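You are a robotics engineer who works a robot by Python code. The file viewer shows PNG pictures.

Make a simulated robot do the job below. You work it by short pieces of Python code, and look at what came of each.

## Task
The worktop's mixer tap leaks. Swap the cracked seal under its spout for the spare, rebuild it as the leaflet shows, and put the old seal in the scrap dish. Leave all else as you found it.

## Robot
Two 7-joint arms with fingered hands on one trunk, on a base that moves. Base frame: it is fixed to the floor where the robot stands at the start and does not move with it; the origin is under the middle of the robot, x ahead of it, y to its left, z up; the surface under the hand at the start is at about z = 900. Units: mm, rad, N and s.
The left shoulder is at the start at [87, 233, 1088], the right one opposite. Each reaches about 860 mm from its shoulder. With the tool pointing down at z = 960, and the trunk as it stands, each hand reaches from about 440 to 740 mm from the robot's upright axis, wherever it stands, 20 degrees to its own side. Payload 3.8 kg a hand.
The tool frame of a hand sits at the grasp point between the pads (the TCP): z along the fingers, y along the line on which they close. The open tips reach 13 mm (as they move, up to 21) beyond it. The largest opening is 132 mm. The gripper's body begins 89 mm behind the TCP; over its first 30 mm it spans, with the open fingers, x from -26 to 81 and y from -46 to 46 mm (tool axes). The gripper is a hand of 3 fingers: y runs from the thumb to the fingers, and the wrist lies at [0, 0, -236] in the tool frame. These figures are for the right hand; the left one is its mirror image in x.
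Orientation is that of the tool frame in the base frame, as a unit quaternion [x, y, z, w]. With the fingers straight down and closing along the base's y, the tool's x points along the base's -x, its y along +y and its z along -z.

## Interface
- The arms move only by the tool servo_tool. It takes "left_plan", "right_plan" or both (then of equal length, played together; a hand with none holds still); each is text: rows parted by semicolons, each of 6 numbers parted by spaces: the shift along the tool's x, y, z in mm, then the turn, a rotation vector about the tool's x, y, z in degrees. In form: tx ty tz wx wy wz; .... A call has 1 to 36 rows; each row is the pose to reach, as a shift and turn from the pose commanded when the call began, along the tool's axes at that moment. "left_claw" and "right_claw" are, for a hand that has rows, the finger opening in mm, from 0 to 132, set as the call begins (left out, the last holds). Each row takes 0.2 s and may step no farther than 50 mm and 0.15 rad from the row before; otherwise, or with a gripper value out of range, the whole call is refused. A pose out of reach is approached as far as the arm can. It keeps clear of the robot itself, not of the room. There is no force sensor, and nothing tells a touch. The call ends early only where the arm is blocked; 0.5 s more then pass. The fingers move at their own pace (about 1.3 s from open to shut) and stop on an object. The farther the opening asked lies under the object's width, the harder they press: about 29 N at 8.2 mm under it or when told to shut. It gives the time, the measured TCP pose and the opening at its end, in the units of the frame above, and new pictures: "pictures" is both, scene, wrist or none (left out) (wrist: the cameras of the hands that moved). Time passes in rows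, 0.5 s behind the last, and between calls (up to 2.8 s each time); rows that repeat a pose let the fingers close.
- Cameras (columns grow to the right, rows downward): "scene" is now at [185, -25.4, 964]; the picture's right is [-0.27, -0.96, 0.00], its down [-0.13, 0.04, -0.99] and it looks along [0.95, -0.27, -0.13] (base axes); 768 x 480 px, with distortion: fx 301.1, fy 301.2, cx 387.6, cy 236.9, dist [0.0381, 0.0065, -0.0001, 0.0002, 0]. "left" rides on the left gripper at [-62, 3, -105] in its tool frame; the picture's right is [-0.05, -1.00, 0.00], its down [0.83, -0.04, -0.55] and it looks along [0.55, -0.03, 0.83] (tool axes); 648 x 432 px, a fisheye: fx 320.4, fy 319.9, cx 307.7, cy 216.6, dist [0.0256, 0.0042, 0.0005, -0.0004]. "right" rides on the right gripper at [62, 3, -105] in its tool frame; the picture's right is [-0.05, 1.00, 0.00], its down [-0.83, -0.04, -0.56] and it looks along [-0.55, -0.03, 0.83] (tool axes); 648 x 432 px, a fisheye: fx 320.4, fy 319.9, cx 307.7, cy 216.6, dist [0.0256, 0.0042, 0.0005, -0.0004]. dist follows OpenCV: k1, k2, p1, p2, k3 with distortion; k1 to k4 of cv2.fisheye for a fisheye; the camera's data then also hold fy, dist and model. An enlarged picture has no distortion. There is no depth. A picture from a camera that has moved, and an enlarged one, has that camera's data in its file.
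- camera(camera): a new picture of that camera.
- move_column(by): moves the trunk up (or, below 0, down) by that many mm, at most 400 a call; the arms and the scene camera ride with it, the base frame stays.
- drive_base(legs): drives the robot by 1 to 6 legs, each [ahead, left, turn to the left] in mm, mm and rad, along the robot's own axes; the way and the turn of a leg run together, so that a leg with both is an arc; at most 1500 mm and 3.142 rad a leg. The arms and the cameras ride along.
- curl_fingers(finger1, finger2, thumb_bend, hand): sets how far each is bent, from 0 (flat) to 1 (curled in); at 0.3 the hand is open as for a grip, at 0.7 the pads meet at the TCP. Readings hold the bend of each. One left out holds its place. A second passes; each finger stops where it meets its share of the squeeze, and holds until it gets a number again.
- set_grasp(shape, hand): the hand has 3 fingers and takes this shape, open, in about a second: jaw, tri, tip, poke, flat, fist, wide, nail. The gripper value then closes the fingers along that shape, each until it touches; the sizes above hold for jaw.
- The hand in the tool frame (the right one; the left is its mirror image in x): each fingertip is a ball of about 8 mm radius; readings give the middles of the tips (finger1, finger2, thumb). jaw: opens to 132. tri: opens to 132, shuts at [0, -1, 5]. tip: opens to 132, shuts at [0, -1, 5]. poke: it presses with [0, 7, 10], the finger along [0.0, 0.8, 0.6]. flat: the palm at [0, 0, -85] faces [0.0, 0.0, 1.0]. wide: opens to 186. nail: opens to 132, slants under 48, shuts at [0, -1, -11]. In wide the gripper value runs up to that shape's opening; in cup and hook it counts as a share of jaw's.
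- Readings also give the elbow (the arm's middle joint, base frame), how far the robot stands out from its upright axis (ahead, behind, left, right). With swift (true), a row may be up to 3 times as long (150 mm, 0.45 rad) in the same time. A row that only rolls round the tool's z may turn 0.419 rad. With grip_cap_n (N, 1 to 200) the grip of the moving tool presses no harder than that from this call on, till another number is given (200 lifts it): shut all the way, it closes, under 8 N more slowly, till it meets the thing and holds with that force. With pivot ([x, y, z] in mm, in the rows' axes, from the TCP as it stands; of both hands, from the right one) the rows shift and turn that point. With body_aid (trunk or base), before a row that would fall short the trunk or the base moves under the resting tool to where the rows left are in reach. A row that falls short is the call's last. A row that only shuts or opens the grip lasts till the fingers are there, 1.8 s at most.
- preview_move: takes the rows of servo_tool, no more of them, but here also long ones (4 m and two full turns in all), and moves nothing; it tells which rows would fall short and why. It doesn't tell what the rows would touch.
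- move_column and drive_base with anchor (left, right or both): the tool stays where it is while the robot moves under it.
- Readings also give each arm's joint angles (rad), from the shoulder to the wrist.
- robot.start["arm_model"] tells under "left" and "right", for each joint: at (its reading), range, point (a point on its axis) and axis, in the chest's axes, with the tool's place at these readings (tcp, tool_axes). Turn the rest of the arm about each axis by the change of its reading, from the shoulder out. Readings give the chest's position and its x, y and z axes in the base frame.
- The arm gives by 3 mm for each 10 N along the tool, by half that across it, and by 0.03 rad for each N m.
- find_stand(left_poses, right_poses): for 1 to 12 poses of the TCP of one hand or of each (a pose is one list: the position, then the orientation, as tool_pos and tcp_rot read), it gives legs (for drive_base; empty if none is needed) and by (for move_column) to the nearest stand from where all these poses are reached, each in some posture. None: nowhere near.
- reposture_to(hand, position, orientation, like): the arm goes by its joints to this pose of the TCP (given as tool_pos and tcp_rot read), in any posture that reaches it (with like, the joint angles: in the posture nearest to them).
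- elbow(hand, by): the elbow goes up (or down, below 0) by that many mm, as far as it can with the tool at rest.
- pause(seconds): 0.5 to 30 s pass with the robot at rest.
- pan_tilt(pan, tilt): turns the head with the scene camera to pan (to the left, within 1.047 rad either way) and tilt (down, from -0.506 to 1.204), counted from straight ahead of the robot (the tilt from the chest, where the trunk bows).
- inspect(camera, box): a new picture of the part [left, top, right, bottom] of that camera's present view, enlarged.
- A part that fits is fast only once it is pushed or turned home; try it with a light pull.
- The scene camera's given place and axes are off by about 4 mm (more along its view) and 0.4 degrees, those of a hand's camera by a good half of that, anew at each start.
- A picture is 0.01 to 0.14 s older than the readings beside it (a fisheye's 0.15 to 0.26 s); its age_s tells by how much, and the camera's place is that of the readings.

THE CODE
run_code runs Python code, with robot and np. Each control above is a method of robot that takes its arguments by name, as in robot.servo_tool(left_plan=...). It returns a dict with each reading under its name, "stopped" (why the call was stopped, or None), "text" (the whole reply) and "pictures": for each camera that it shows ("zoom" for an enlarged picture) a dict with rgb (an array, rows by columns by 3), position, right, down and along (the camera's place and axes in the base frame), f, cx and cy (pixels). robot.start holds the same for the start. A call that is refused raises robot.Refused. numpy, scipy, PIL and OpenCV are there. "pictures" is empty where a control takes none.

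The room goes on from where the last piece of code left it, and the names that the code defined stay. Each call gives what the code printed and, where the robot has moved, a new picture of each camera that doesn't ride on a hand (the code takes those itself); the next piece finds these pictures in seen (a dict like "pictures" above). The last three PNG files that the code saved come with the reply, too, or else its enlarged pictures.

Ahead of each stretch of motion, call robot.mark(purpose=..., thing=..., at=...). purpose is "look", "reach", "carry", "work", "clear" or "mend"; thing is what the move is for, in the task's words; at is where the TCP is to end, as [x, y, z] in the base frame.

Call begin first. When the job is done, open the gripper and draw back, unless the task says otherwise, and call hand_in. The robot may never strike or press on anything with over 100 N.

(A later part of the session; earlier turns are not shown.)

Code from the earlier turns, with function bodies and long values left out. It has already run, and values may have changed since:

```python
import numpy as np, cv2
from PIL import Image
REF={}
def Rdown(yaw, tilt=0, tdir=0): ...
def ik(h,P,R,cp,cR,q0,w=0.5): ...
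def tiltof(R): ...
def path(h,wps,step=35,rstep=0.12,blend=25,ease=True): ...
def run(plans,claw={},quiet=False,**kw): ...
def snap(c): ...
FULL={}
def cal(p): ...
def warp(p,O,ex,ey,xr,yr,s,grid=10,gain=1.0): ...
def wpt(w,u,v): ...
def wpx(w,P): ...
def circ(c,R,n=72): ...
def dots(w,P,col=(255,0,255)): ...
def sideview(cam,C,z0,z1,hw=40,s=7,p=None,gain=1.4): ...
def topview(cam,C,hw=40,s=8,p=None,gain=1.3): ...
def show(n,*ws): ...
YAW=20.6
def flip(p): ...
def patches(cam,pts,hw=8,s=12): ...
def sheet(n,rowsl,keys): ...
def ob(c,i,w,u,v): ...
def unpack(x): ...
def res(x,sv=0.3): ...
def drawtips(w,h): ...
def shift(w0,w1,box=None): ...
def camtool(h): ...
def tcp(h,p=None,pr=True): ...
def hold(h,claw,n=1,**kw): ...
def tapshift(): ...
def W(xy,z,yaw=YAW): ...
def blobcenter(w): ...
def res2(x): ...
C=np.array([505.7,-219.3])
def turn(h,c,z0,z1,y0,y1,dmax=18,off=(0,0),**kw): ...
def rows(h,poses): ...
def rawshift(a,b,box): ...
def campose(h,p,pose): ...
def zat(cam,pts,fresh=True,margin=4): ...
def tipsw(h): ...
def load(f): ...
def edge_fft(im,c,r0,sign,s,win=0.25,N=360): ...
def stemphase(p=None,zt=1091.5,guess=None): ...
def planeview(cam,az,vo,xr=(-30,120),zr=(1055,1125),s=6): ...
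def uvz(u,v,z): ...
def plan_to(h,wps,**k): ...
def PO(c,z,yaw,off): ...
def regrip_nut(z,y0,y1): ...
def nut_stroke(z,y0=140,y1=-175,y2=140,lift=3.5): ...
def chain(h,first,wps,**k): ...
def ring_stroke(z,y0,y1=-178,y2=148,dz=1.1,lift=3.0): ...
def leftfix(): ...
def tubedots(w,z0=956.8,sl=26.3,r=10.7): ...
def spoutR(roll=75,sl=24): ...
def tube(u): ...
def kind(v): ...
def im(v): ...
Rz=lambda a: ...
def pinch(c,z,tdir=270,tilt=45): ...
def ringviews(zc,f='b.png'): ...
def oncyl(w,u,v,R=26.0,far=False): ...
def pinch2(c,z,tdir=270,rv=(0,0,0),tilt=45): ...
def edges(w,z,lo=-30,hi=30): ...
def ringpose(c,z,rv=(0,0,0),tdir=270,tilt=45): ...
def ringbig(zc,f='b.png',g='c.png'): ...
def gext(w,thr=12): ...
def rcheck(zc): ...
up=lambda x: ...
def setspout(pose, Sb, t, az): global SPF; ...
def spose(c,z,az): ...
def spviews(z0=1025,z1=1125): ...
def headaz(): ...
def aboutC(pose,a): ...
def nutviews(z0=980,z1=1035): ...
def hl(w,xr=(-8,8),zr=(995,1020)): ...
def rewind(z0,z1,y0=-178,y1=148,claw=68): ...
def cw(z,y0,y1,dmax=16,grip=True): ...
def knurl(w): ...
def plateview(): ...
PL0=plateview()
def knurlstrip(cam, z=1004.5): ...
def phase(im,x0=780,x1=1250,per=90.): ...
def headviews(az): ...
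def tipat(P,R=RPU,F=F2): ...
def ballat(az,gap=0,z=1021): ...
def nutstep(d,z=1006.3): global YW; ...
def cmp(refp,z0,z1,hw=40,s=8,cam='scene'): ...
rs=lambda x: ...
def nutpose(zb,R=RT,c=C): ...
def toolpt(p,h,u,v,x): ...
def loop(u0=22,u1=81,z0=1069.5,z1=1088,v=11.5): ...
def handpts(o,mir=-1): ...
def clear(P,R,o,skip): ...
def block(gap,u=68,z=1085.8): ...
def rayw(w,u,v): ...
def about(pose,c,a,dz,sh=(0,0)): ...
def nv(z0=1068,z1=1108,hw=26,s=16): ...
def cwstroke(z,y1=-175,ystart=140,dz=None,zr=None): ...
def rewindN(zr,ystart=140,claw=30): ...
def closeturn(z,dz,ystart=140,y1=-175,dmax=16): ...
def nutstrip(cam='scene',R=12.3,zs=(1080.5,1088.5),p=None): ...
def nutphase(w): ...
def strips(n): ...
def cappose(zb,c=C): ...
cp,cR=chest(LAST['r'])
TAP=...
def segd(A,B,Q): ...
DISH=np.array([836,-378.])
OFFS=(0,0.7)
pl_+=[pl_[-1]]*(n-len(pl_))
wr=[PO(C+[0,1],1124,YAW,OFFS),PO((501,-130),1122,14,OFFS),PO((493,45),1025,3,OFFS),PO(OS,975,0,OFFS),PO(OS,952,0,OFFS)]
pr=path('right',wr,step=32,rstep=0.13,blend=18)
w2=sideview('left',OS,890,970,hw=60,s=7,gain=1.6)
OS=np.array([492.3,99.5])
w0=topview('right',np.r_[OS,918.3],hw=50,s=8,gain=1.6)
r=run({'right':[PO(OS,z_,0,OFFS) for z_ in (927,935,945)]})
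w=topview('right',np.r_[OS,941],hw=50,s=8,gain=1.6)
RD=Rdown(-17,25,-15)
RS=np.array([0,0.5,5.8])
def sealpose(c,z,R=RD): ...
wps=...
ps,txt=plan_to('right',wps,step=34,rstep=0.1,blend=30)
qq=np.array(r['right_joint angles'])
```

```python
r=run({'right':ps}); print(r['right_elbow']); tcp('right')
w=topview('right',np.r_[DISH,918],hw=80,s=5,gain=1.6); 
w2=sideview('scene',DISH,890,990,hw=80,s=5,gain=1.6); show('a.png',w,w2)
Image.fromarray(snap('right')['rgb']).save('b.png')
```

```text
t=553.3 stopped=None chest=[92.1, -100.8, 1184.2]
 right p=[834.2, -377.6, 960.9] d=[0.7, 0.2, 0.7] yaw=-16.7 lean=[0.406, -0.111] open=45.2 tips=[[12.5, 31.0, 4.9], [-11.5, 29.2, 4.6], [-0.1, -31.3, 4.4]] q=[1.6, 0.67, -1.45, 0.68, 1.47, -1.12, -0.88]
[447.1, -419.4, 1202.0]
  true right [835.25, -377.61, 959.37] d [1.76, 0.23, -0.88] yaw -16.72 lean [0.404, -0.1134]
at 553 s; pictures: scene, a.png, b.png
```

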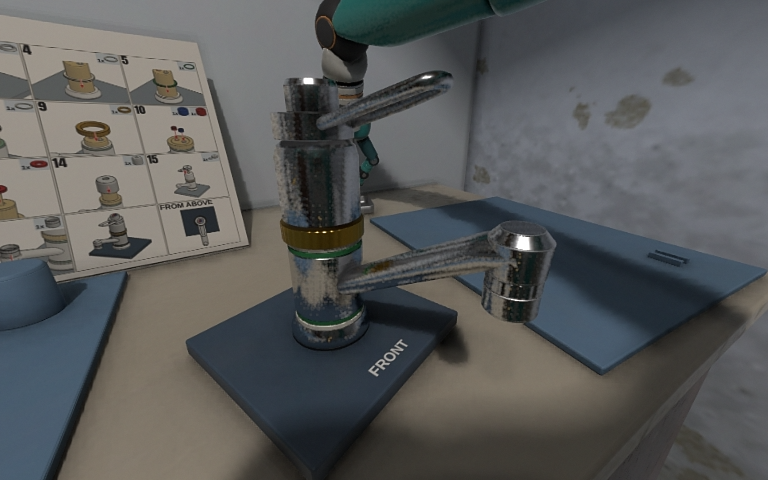

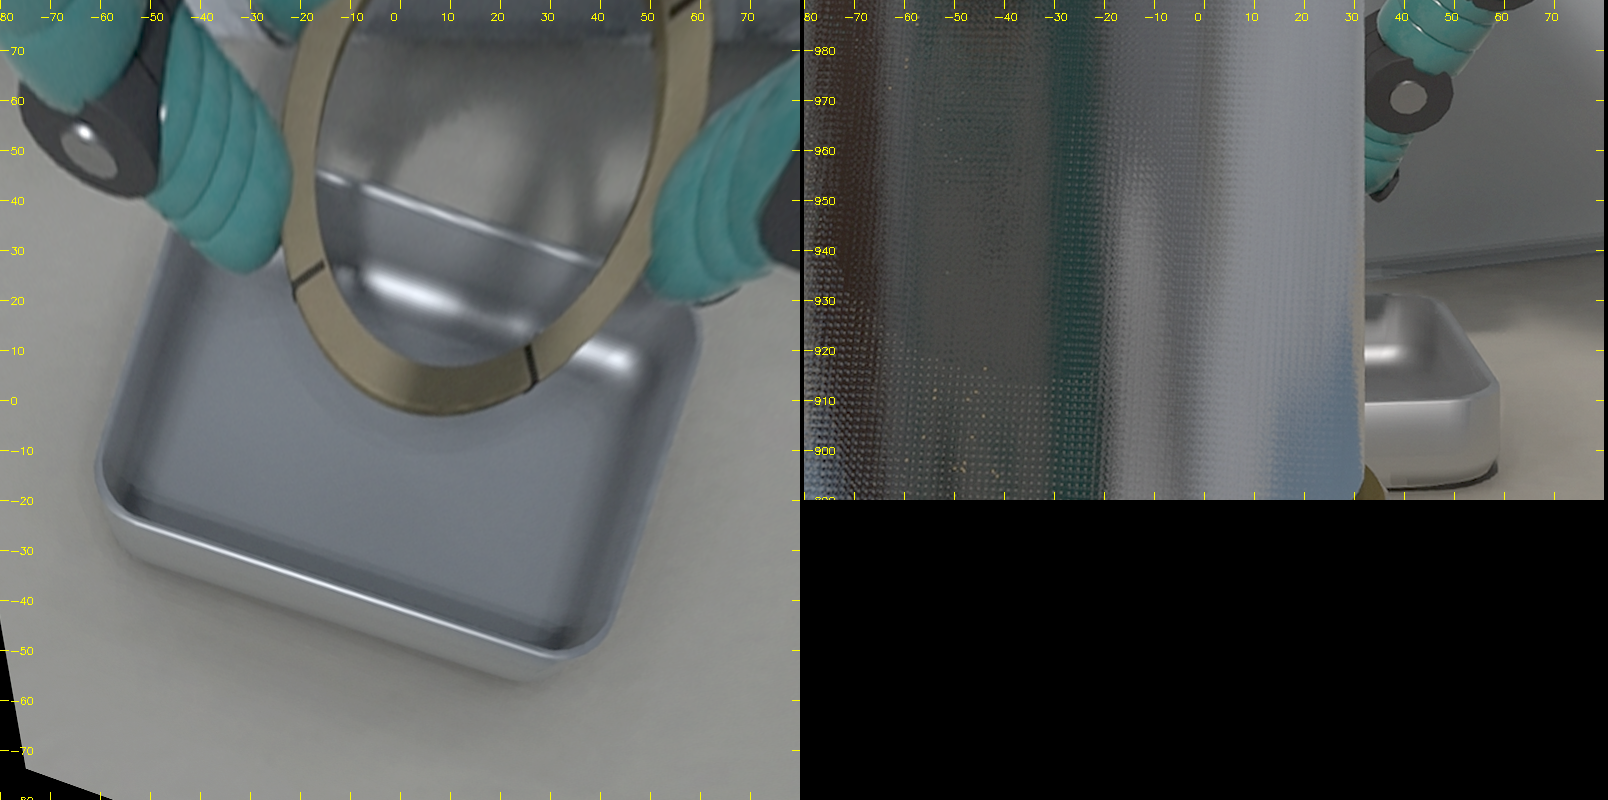

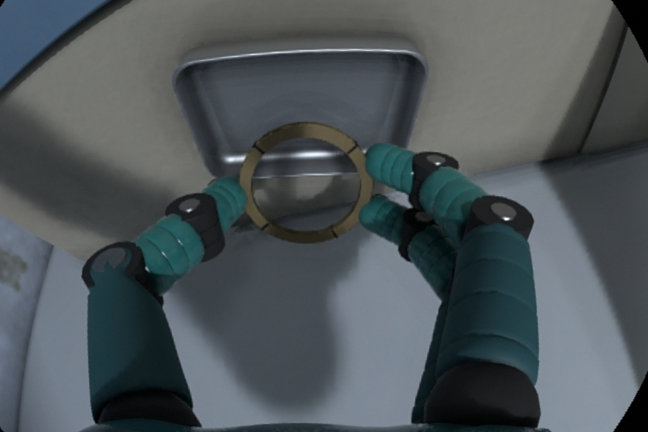

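```python
D2=np.array([833.5,-377.3])
r=run({'right':[sealpose(D2,z_) for z_ in (949,939,930,924.5,922)]}); print(r['right_elbow'])
Image.fromarray(snap('right')['rgb']).save('b.png')
robot.mark(purpose='clear',thing='old seal',at=[810,-372,980])
r=run({'right':[sealpose(D2,922)]*2+[sealpose(D2+[-2,0.5],930),sealpose(D2+[-8,2],948),sealpose(D2+[-20,5],972)]},{'right':56},grip_cap_n=200)
w=topview('right',np.r_[DISH,910],hw=80,s=5,gain=1.6); show('a.png',w)
Image.fromarray(snap('right')['rgb']).save('c.png')
```

```text
t=554.6 stopped=None chest=[92.2, -100.7, 1184.2]
 right p=[831.2, -378.3, 927.3] d=[0.2, -1.2, 0.1] yaw=-16.7 lean=[0.41, -0.107] open=45.2 tips=[[12.5, 31.0, 4.9], [-11.5, 29.2, 4.6], [-0.1, -31.3, 4.4]] q=[1.55, 0.67, -1.45, 0.71, 1.44, -1.06, -0.84]
[446.3, -425.0, 1183.4]
t=556.7 stopped=None chest=[92.1, -100.9, 1184.5]
 right p=[809.9, -371.9, 977.7] d=[-1.1, 0.2, 0.5] yaw=-16.8 lean=[0.41, -0.109] open=55.3 tips=[[11.6, 35.7, 6.0], [-12.4, 35.6, 5.2], [0.6, -36.9, 3.3]] q=[1.63, 0.8, -1.49, 0.95, 1.45, -1.13, -0.72]
at 557 s; pictures: scene, b.png, a.png, c.png
```

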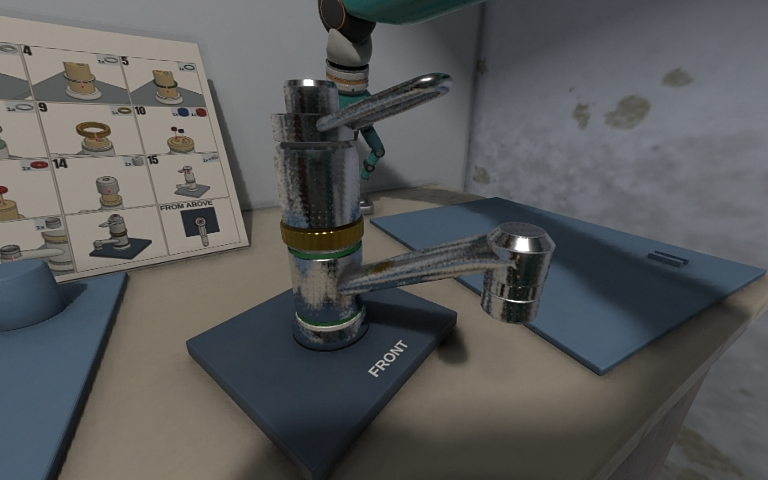

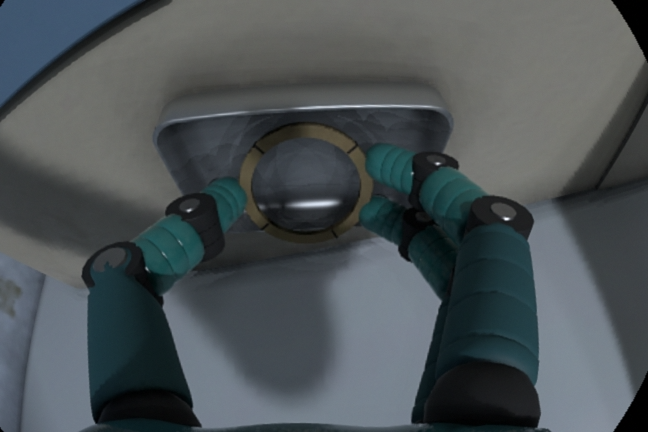

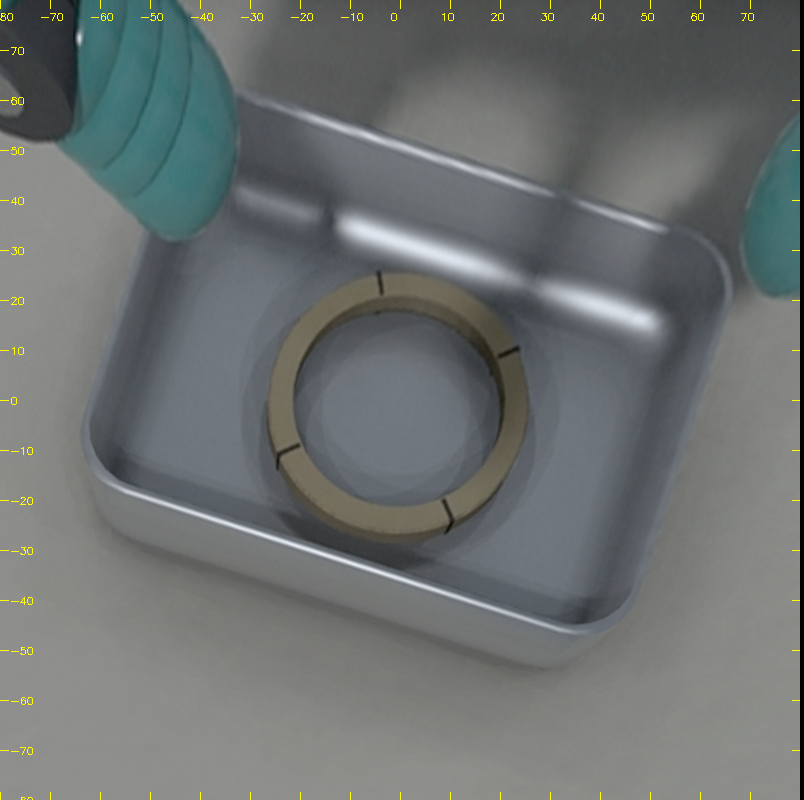

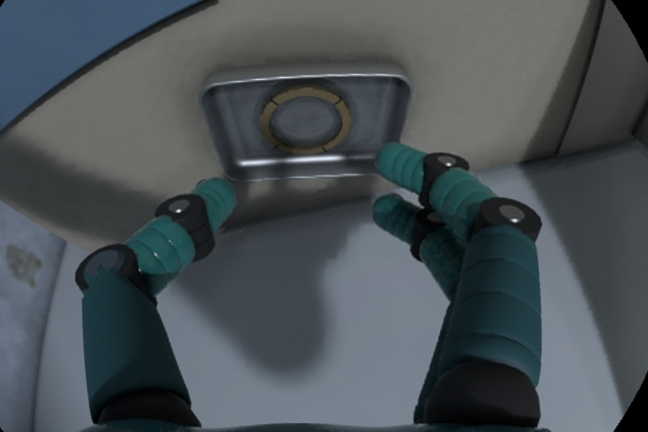

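```python
END_R=(np.array([560,-500,1090.]),Rdown(-17))
wps=[(np.array([740,-400,1035.]),Rdown(-17,15,-15)),END_R]
ps,txt=plan_to('right',wps,step=38,rstep=0.1,blend=30); print(len(ps),txt[:40])
robot.mark(purpose='clear',thing='old seal',at=END_R[0].tolist())
r=run({'right':ps},{'right':90})
a,b=cmp(dict(REF['S3'],cam='scene'),900,1110,hw=60,s=4); 
a1,b1=cmp(REF['A1'],1035,1102,hw=36,s=6); a2,b2=cmp(REF['A2'],968,1035,hw=36,s=6); a3,b3=cmp(REF['A3'],893,960,hw=36,s=6)
col=lambda *w: np.vstack([x['im'] for x in w])
show('a.png',col(a1,a2,a3),col(b1,b2,b3))
show('b.png',REF['S3']['rgb'],snap('scene')['rgb'])
PV=plateview(); print('plate',shift(PL0,PV))
show('c.png',snap('left')['rgb'],snap('right')['rgb'])
```

```text
10 every row is in reach
right fingertips a
t=559.2 stopped=None chest=[95.3, -101.5, 1181.5]
 right p=[559.9, -502.0, 1090.6] d=[-0.1, -2.0, 0.6] yaw=-16.9 lean=[0.0, 0.0] open=87.3 tips=[[11.8, 52.5, 6.0], [-11.1, 52.5, 5.6], [0.1, -54.1, 4.0]] q=[1.73, 1.52, -1.4, 1.61, 1.86, -1.65, -0.81]
plate (np.float32(0.34), np.float32(-0.21), 0.955)
at 559 s; pictures: scene, a.png, b.png, c.png
```

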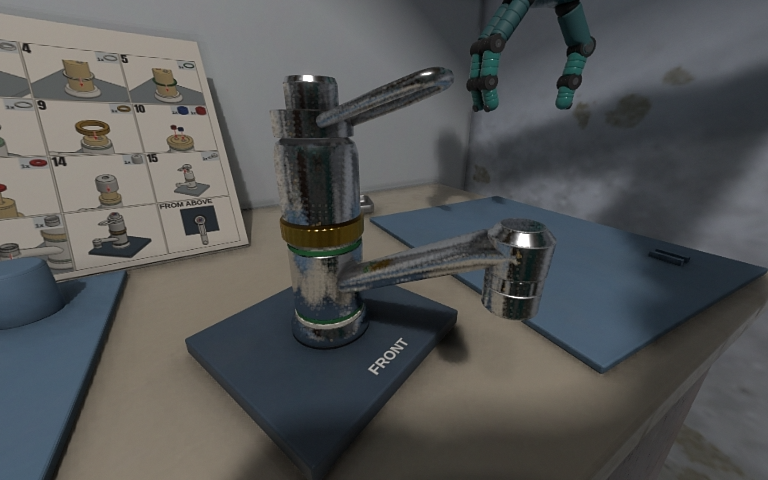

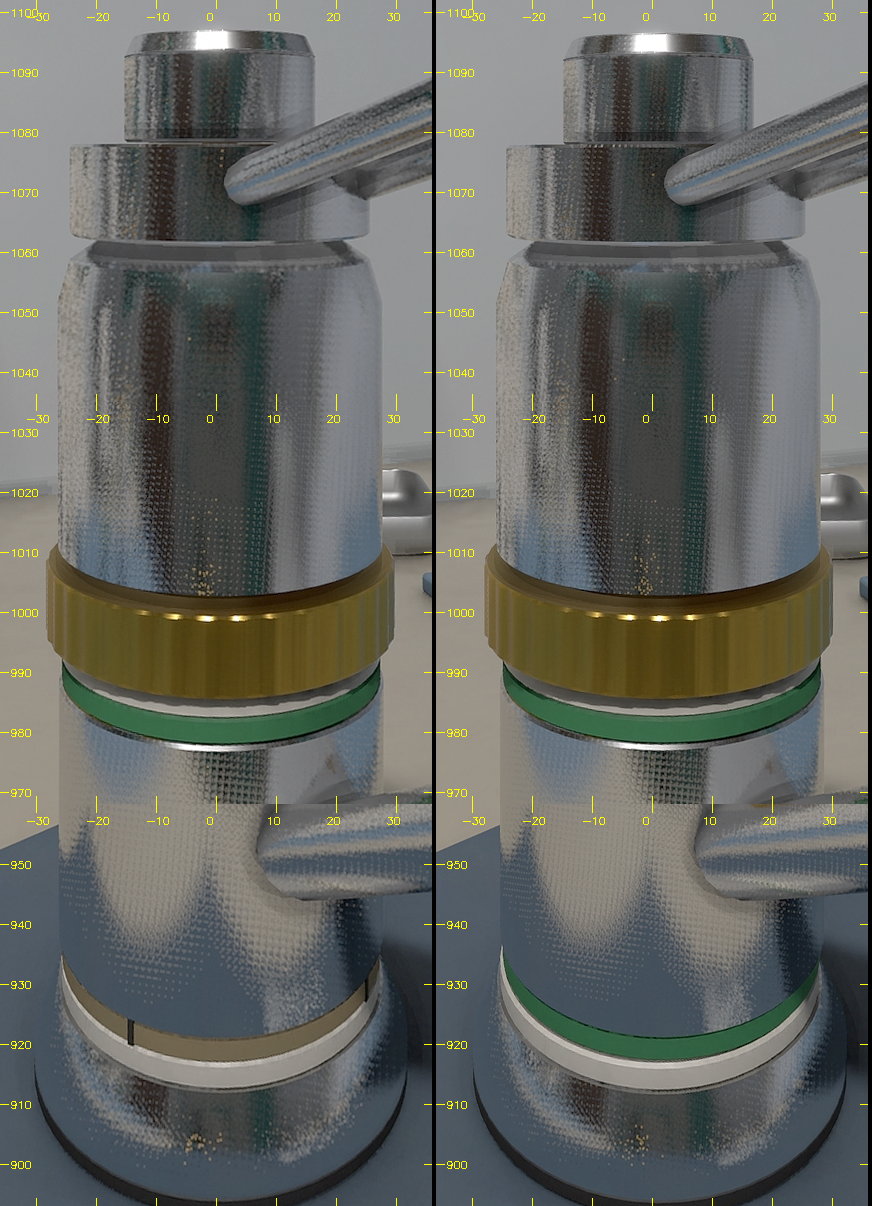

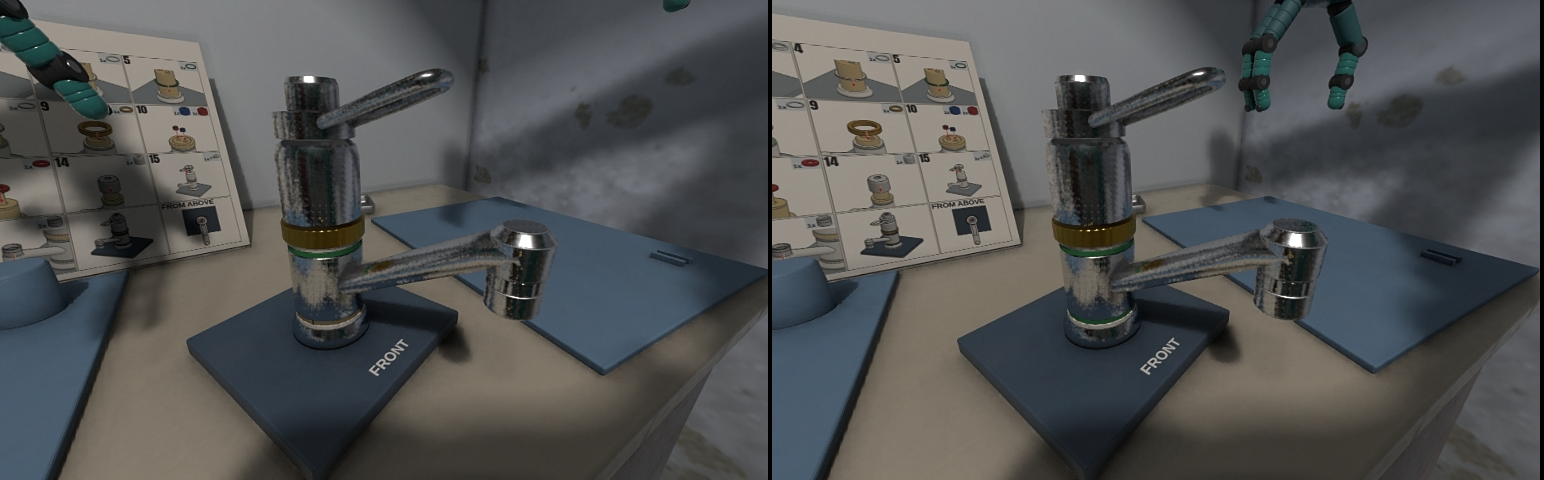

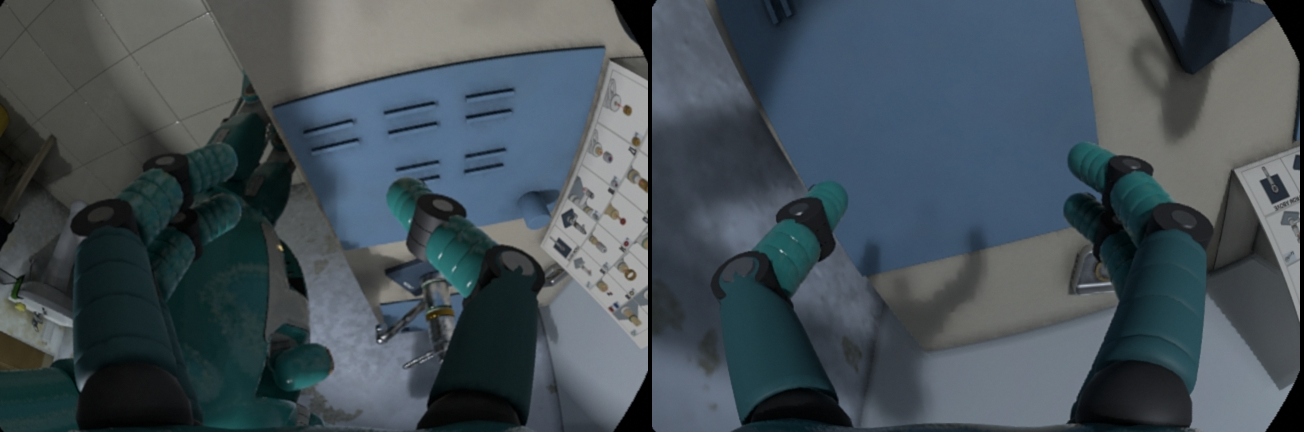

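Request:
hand_in()

```text
Handed in.
```

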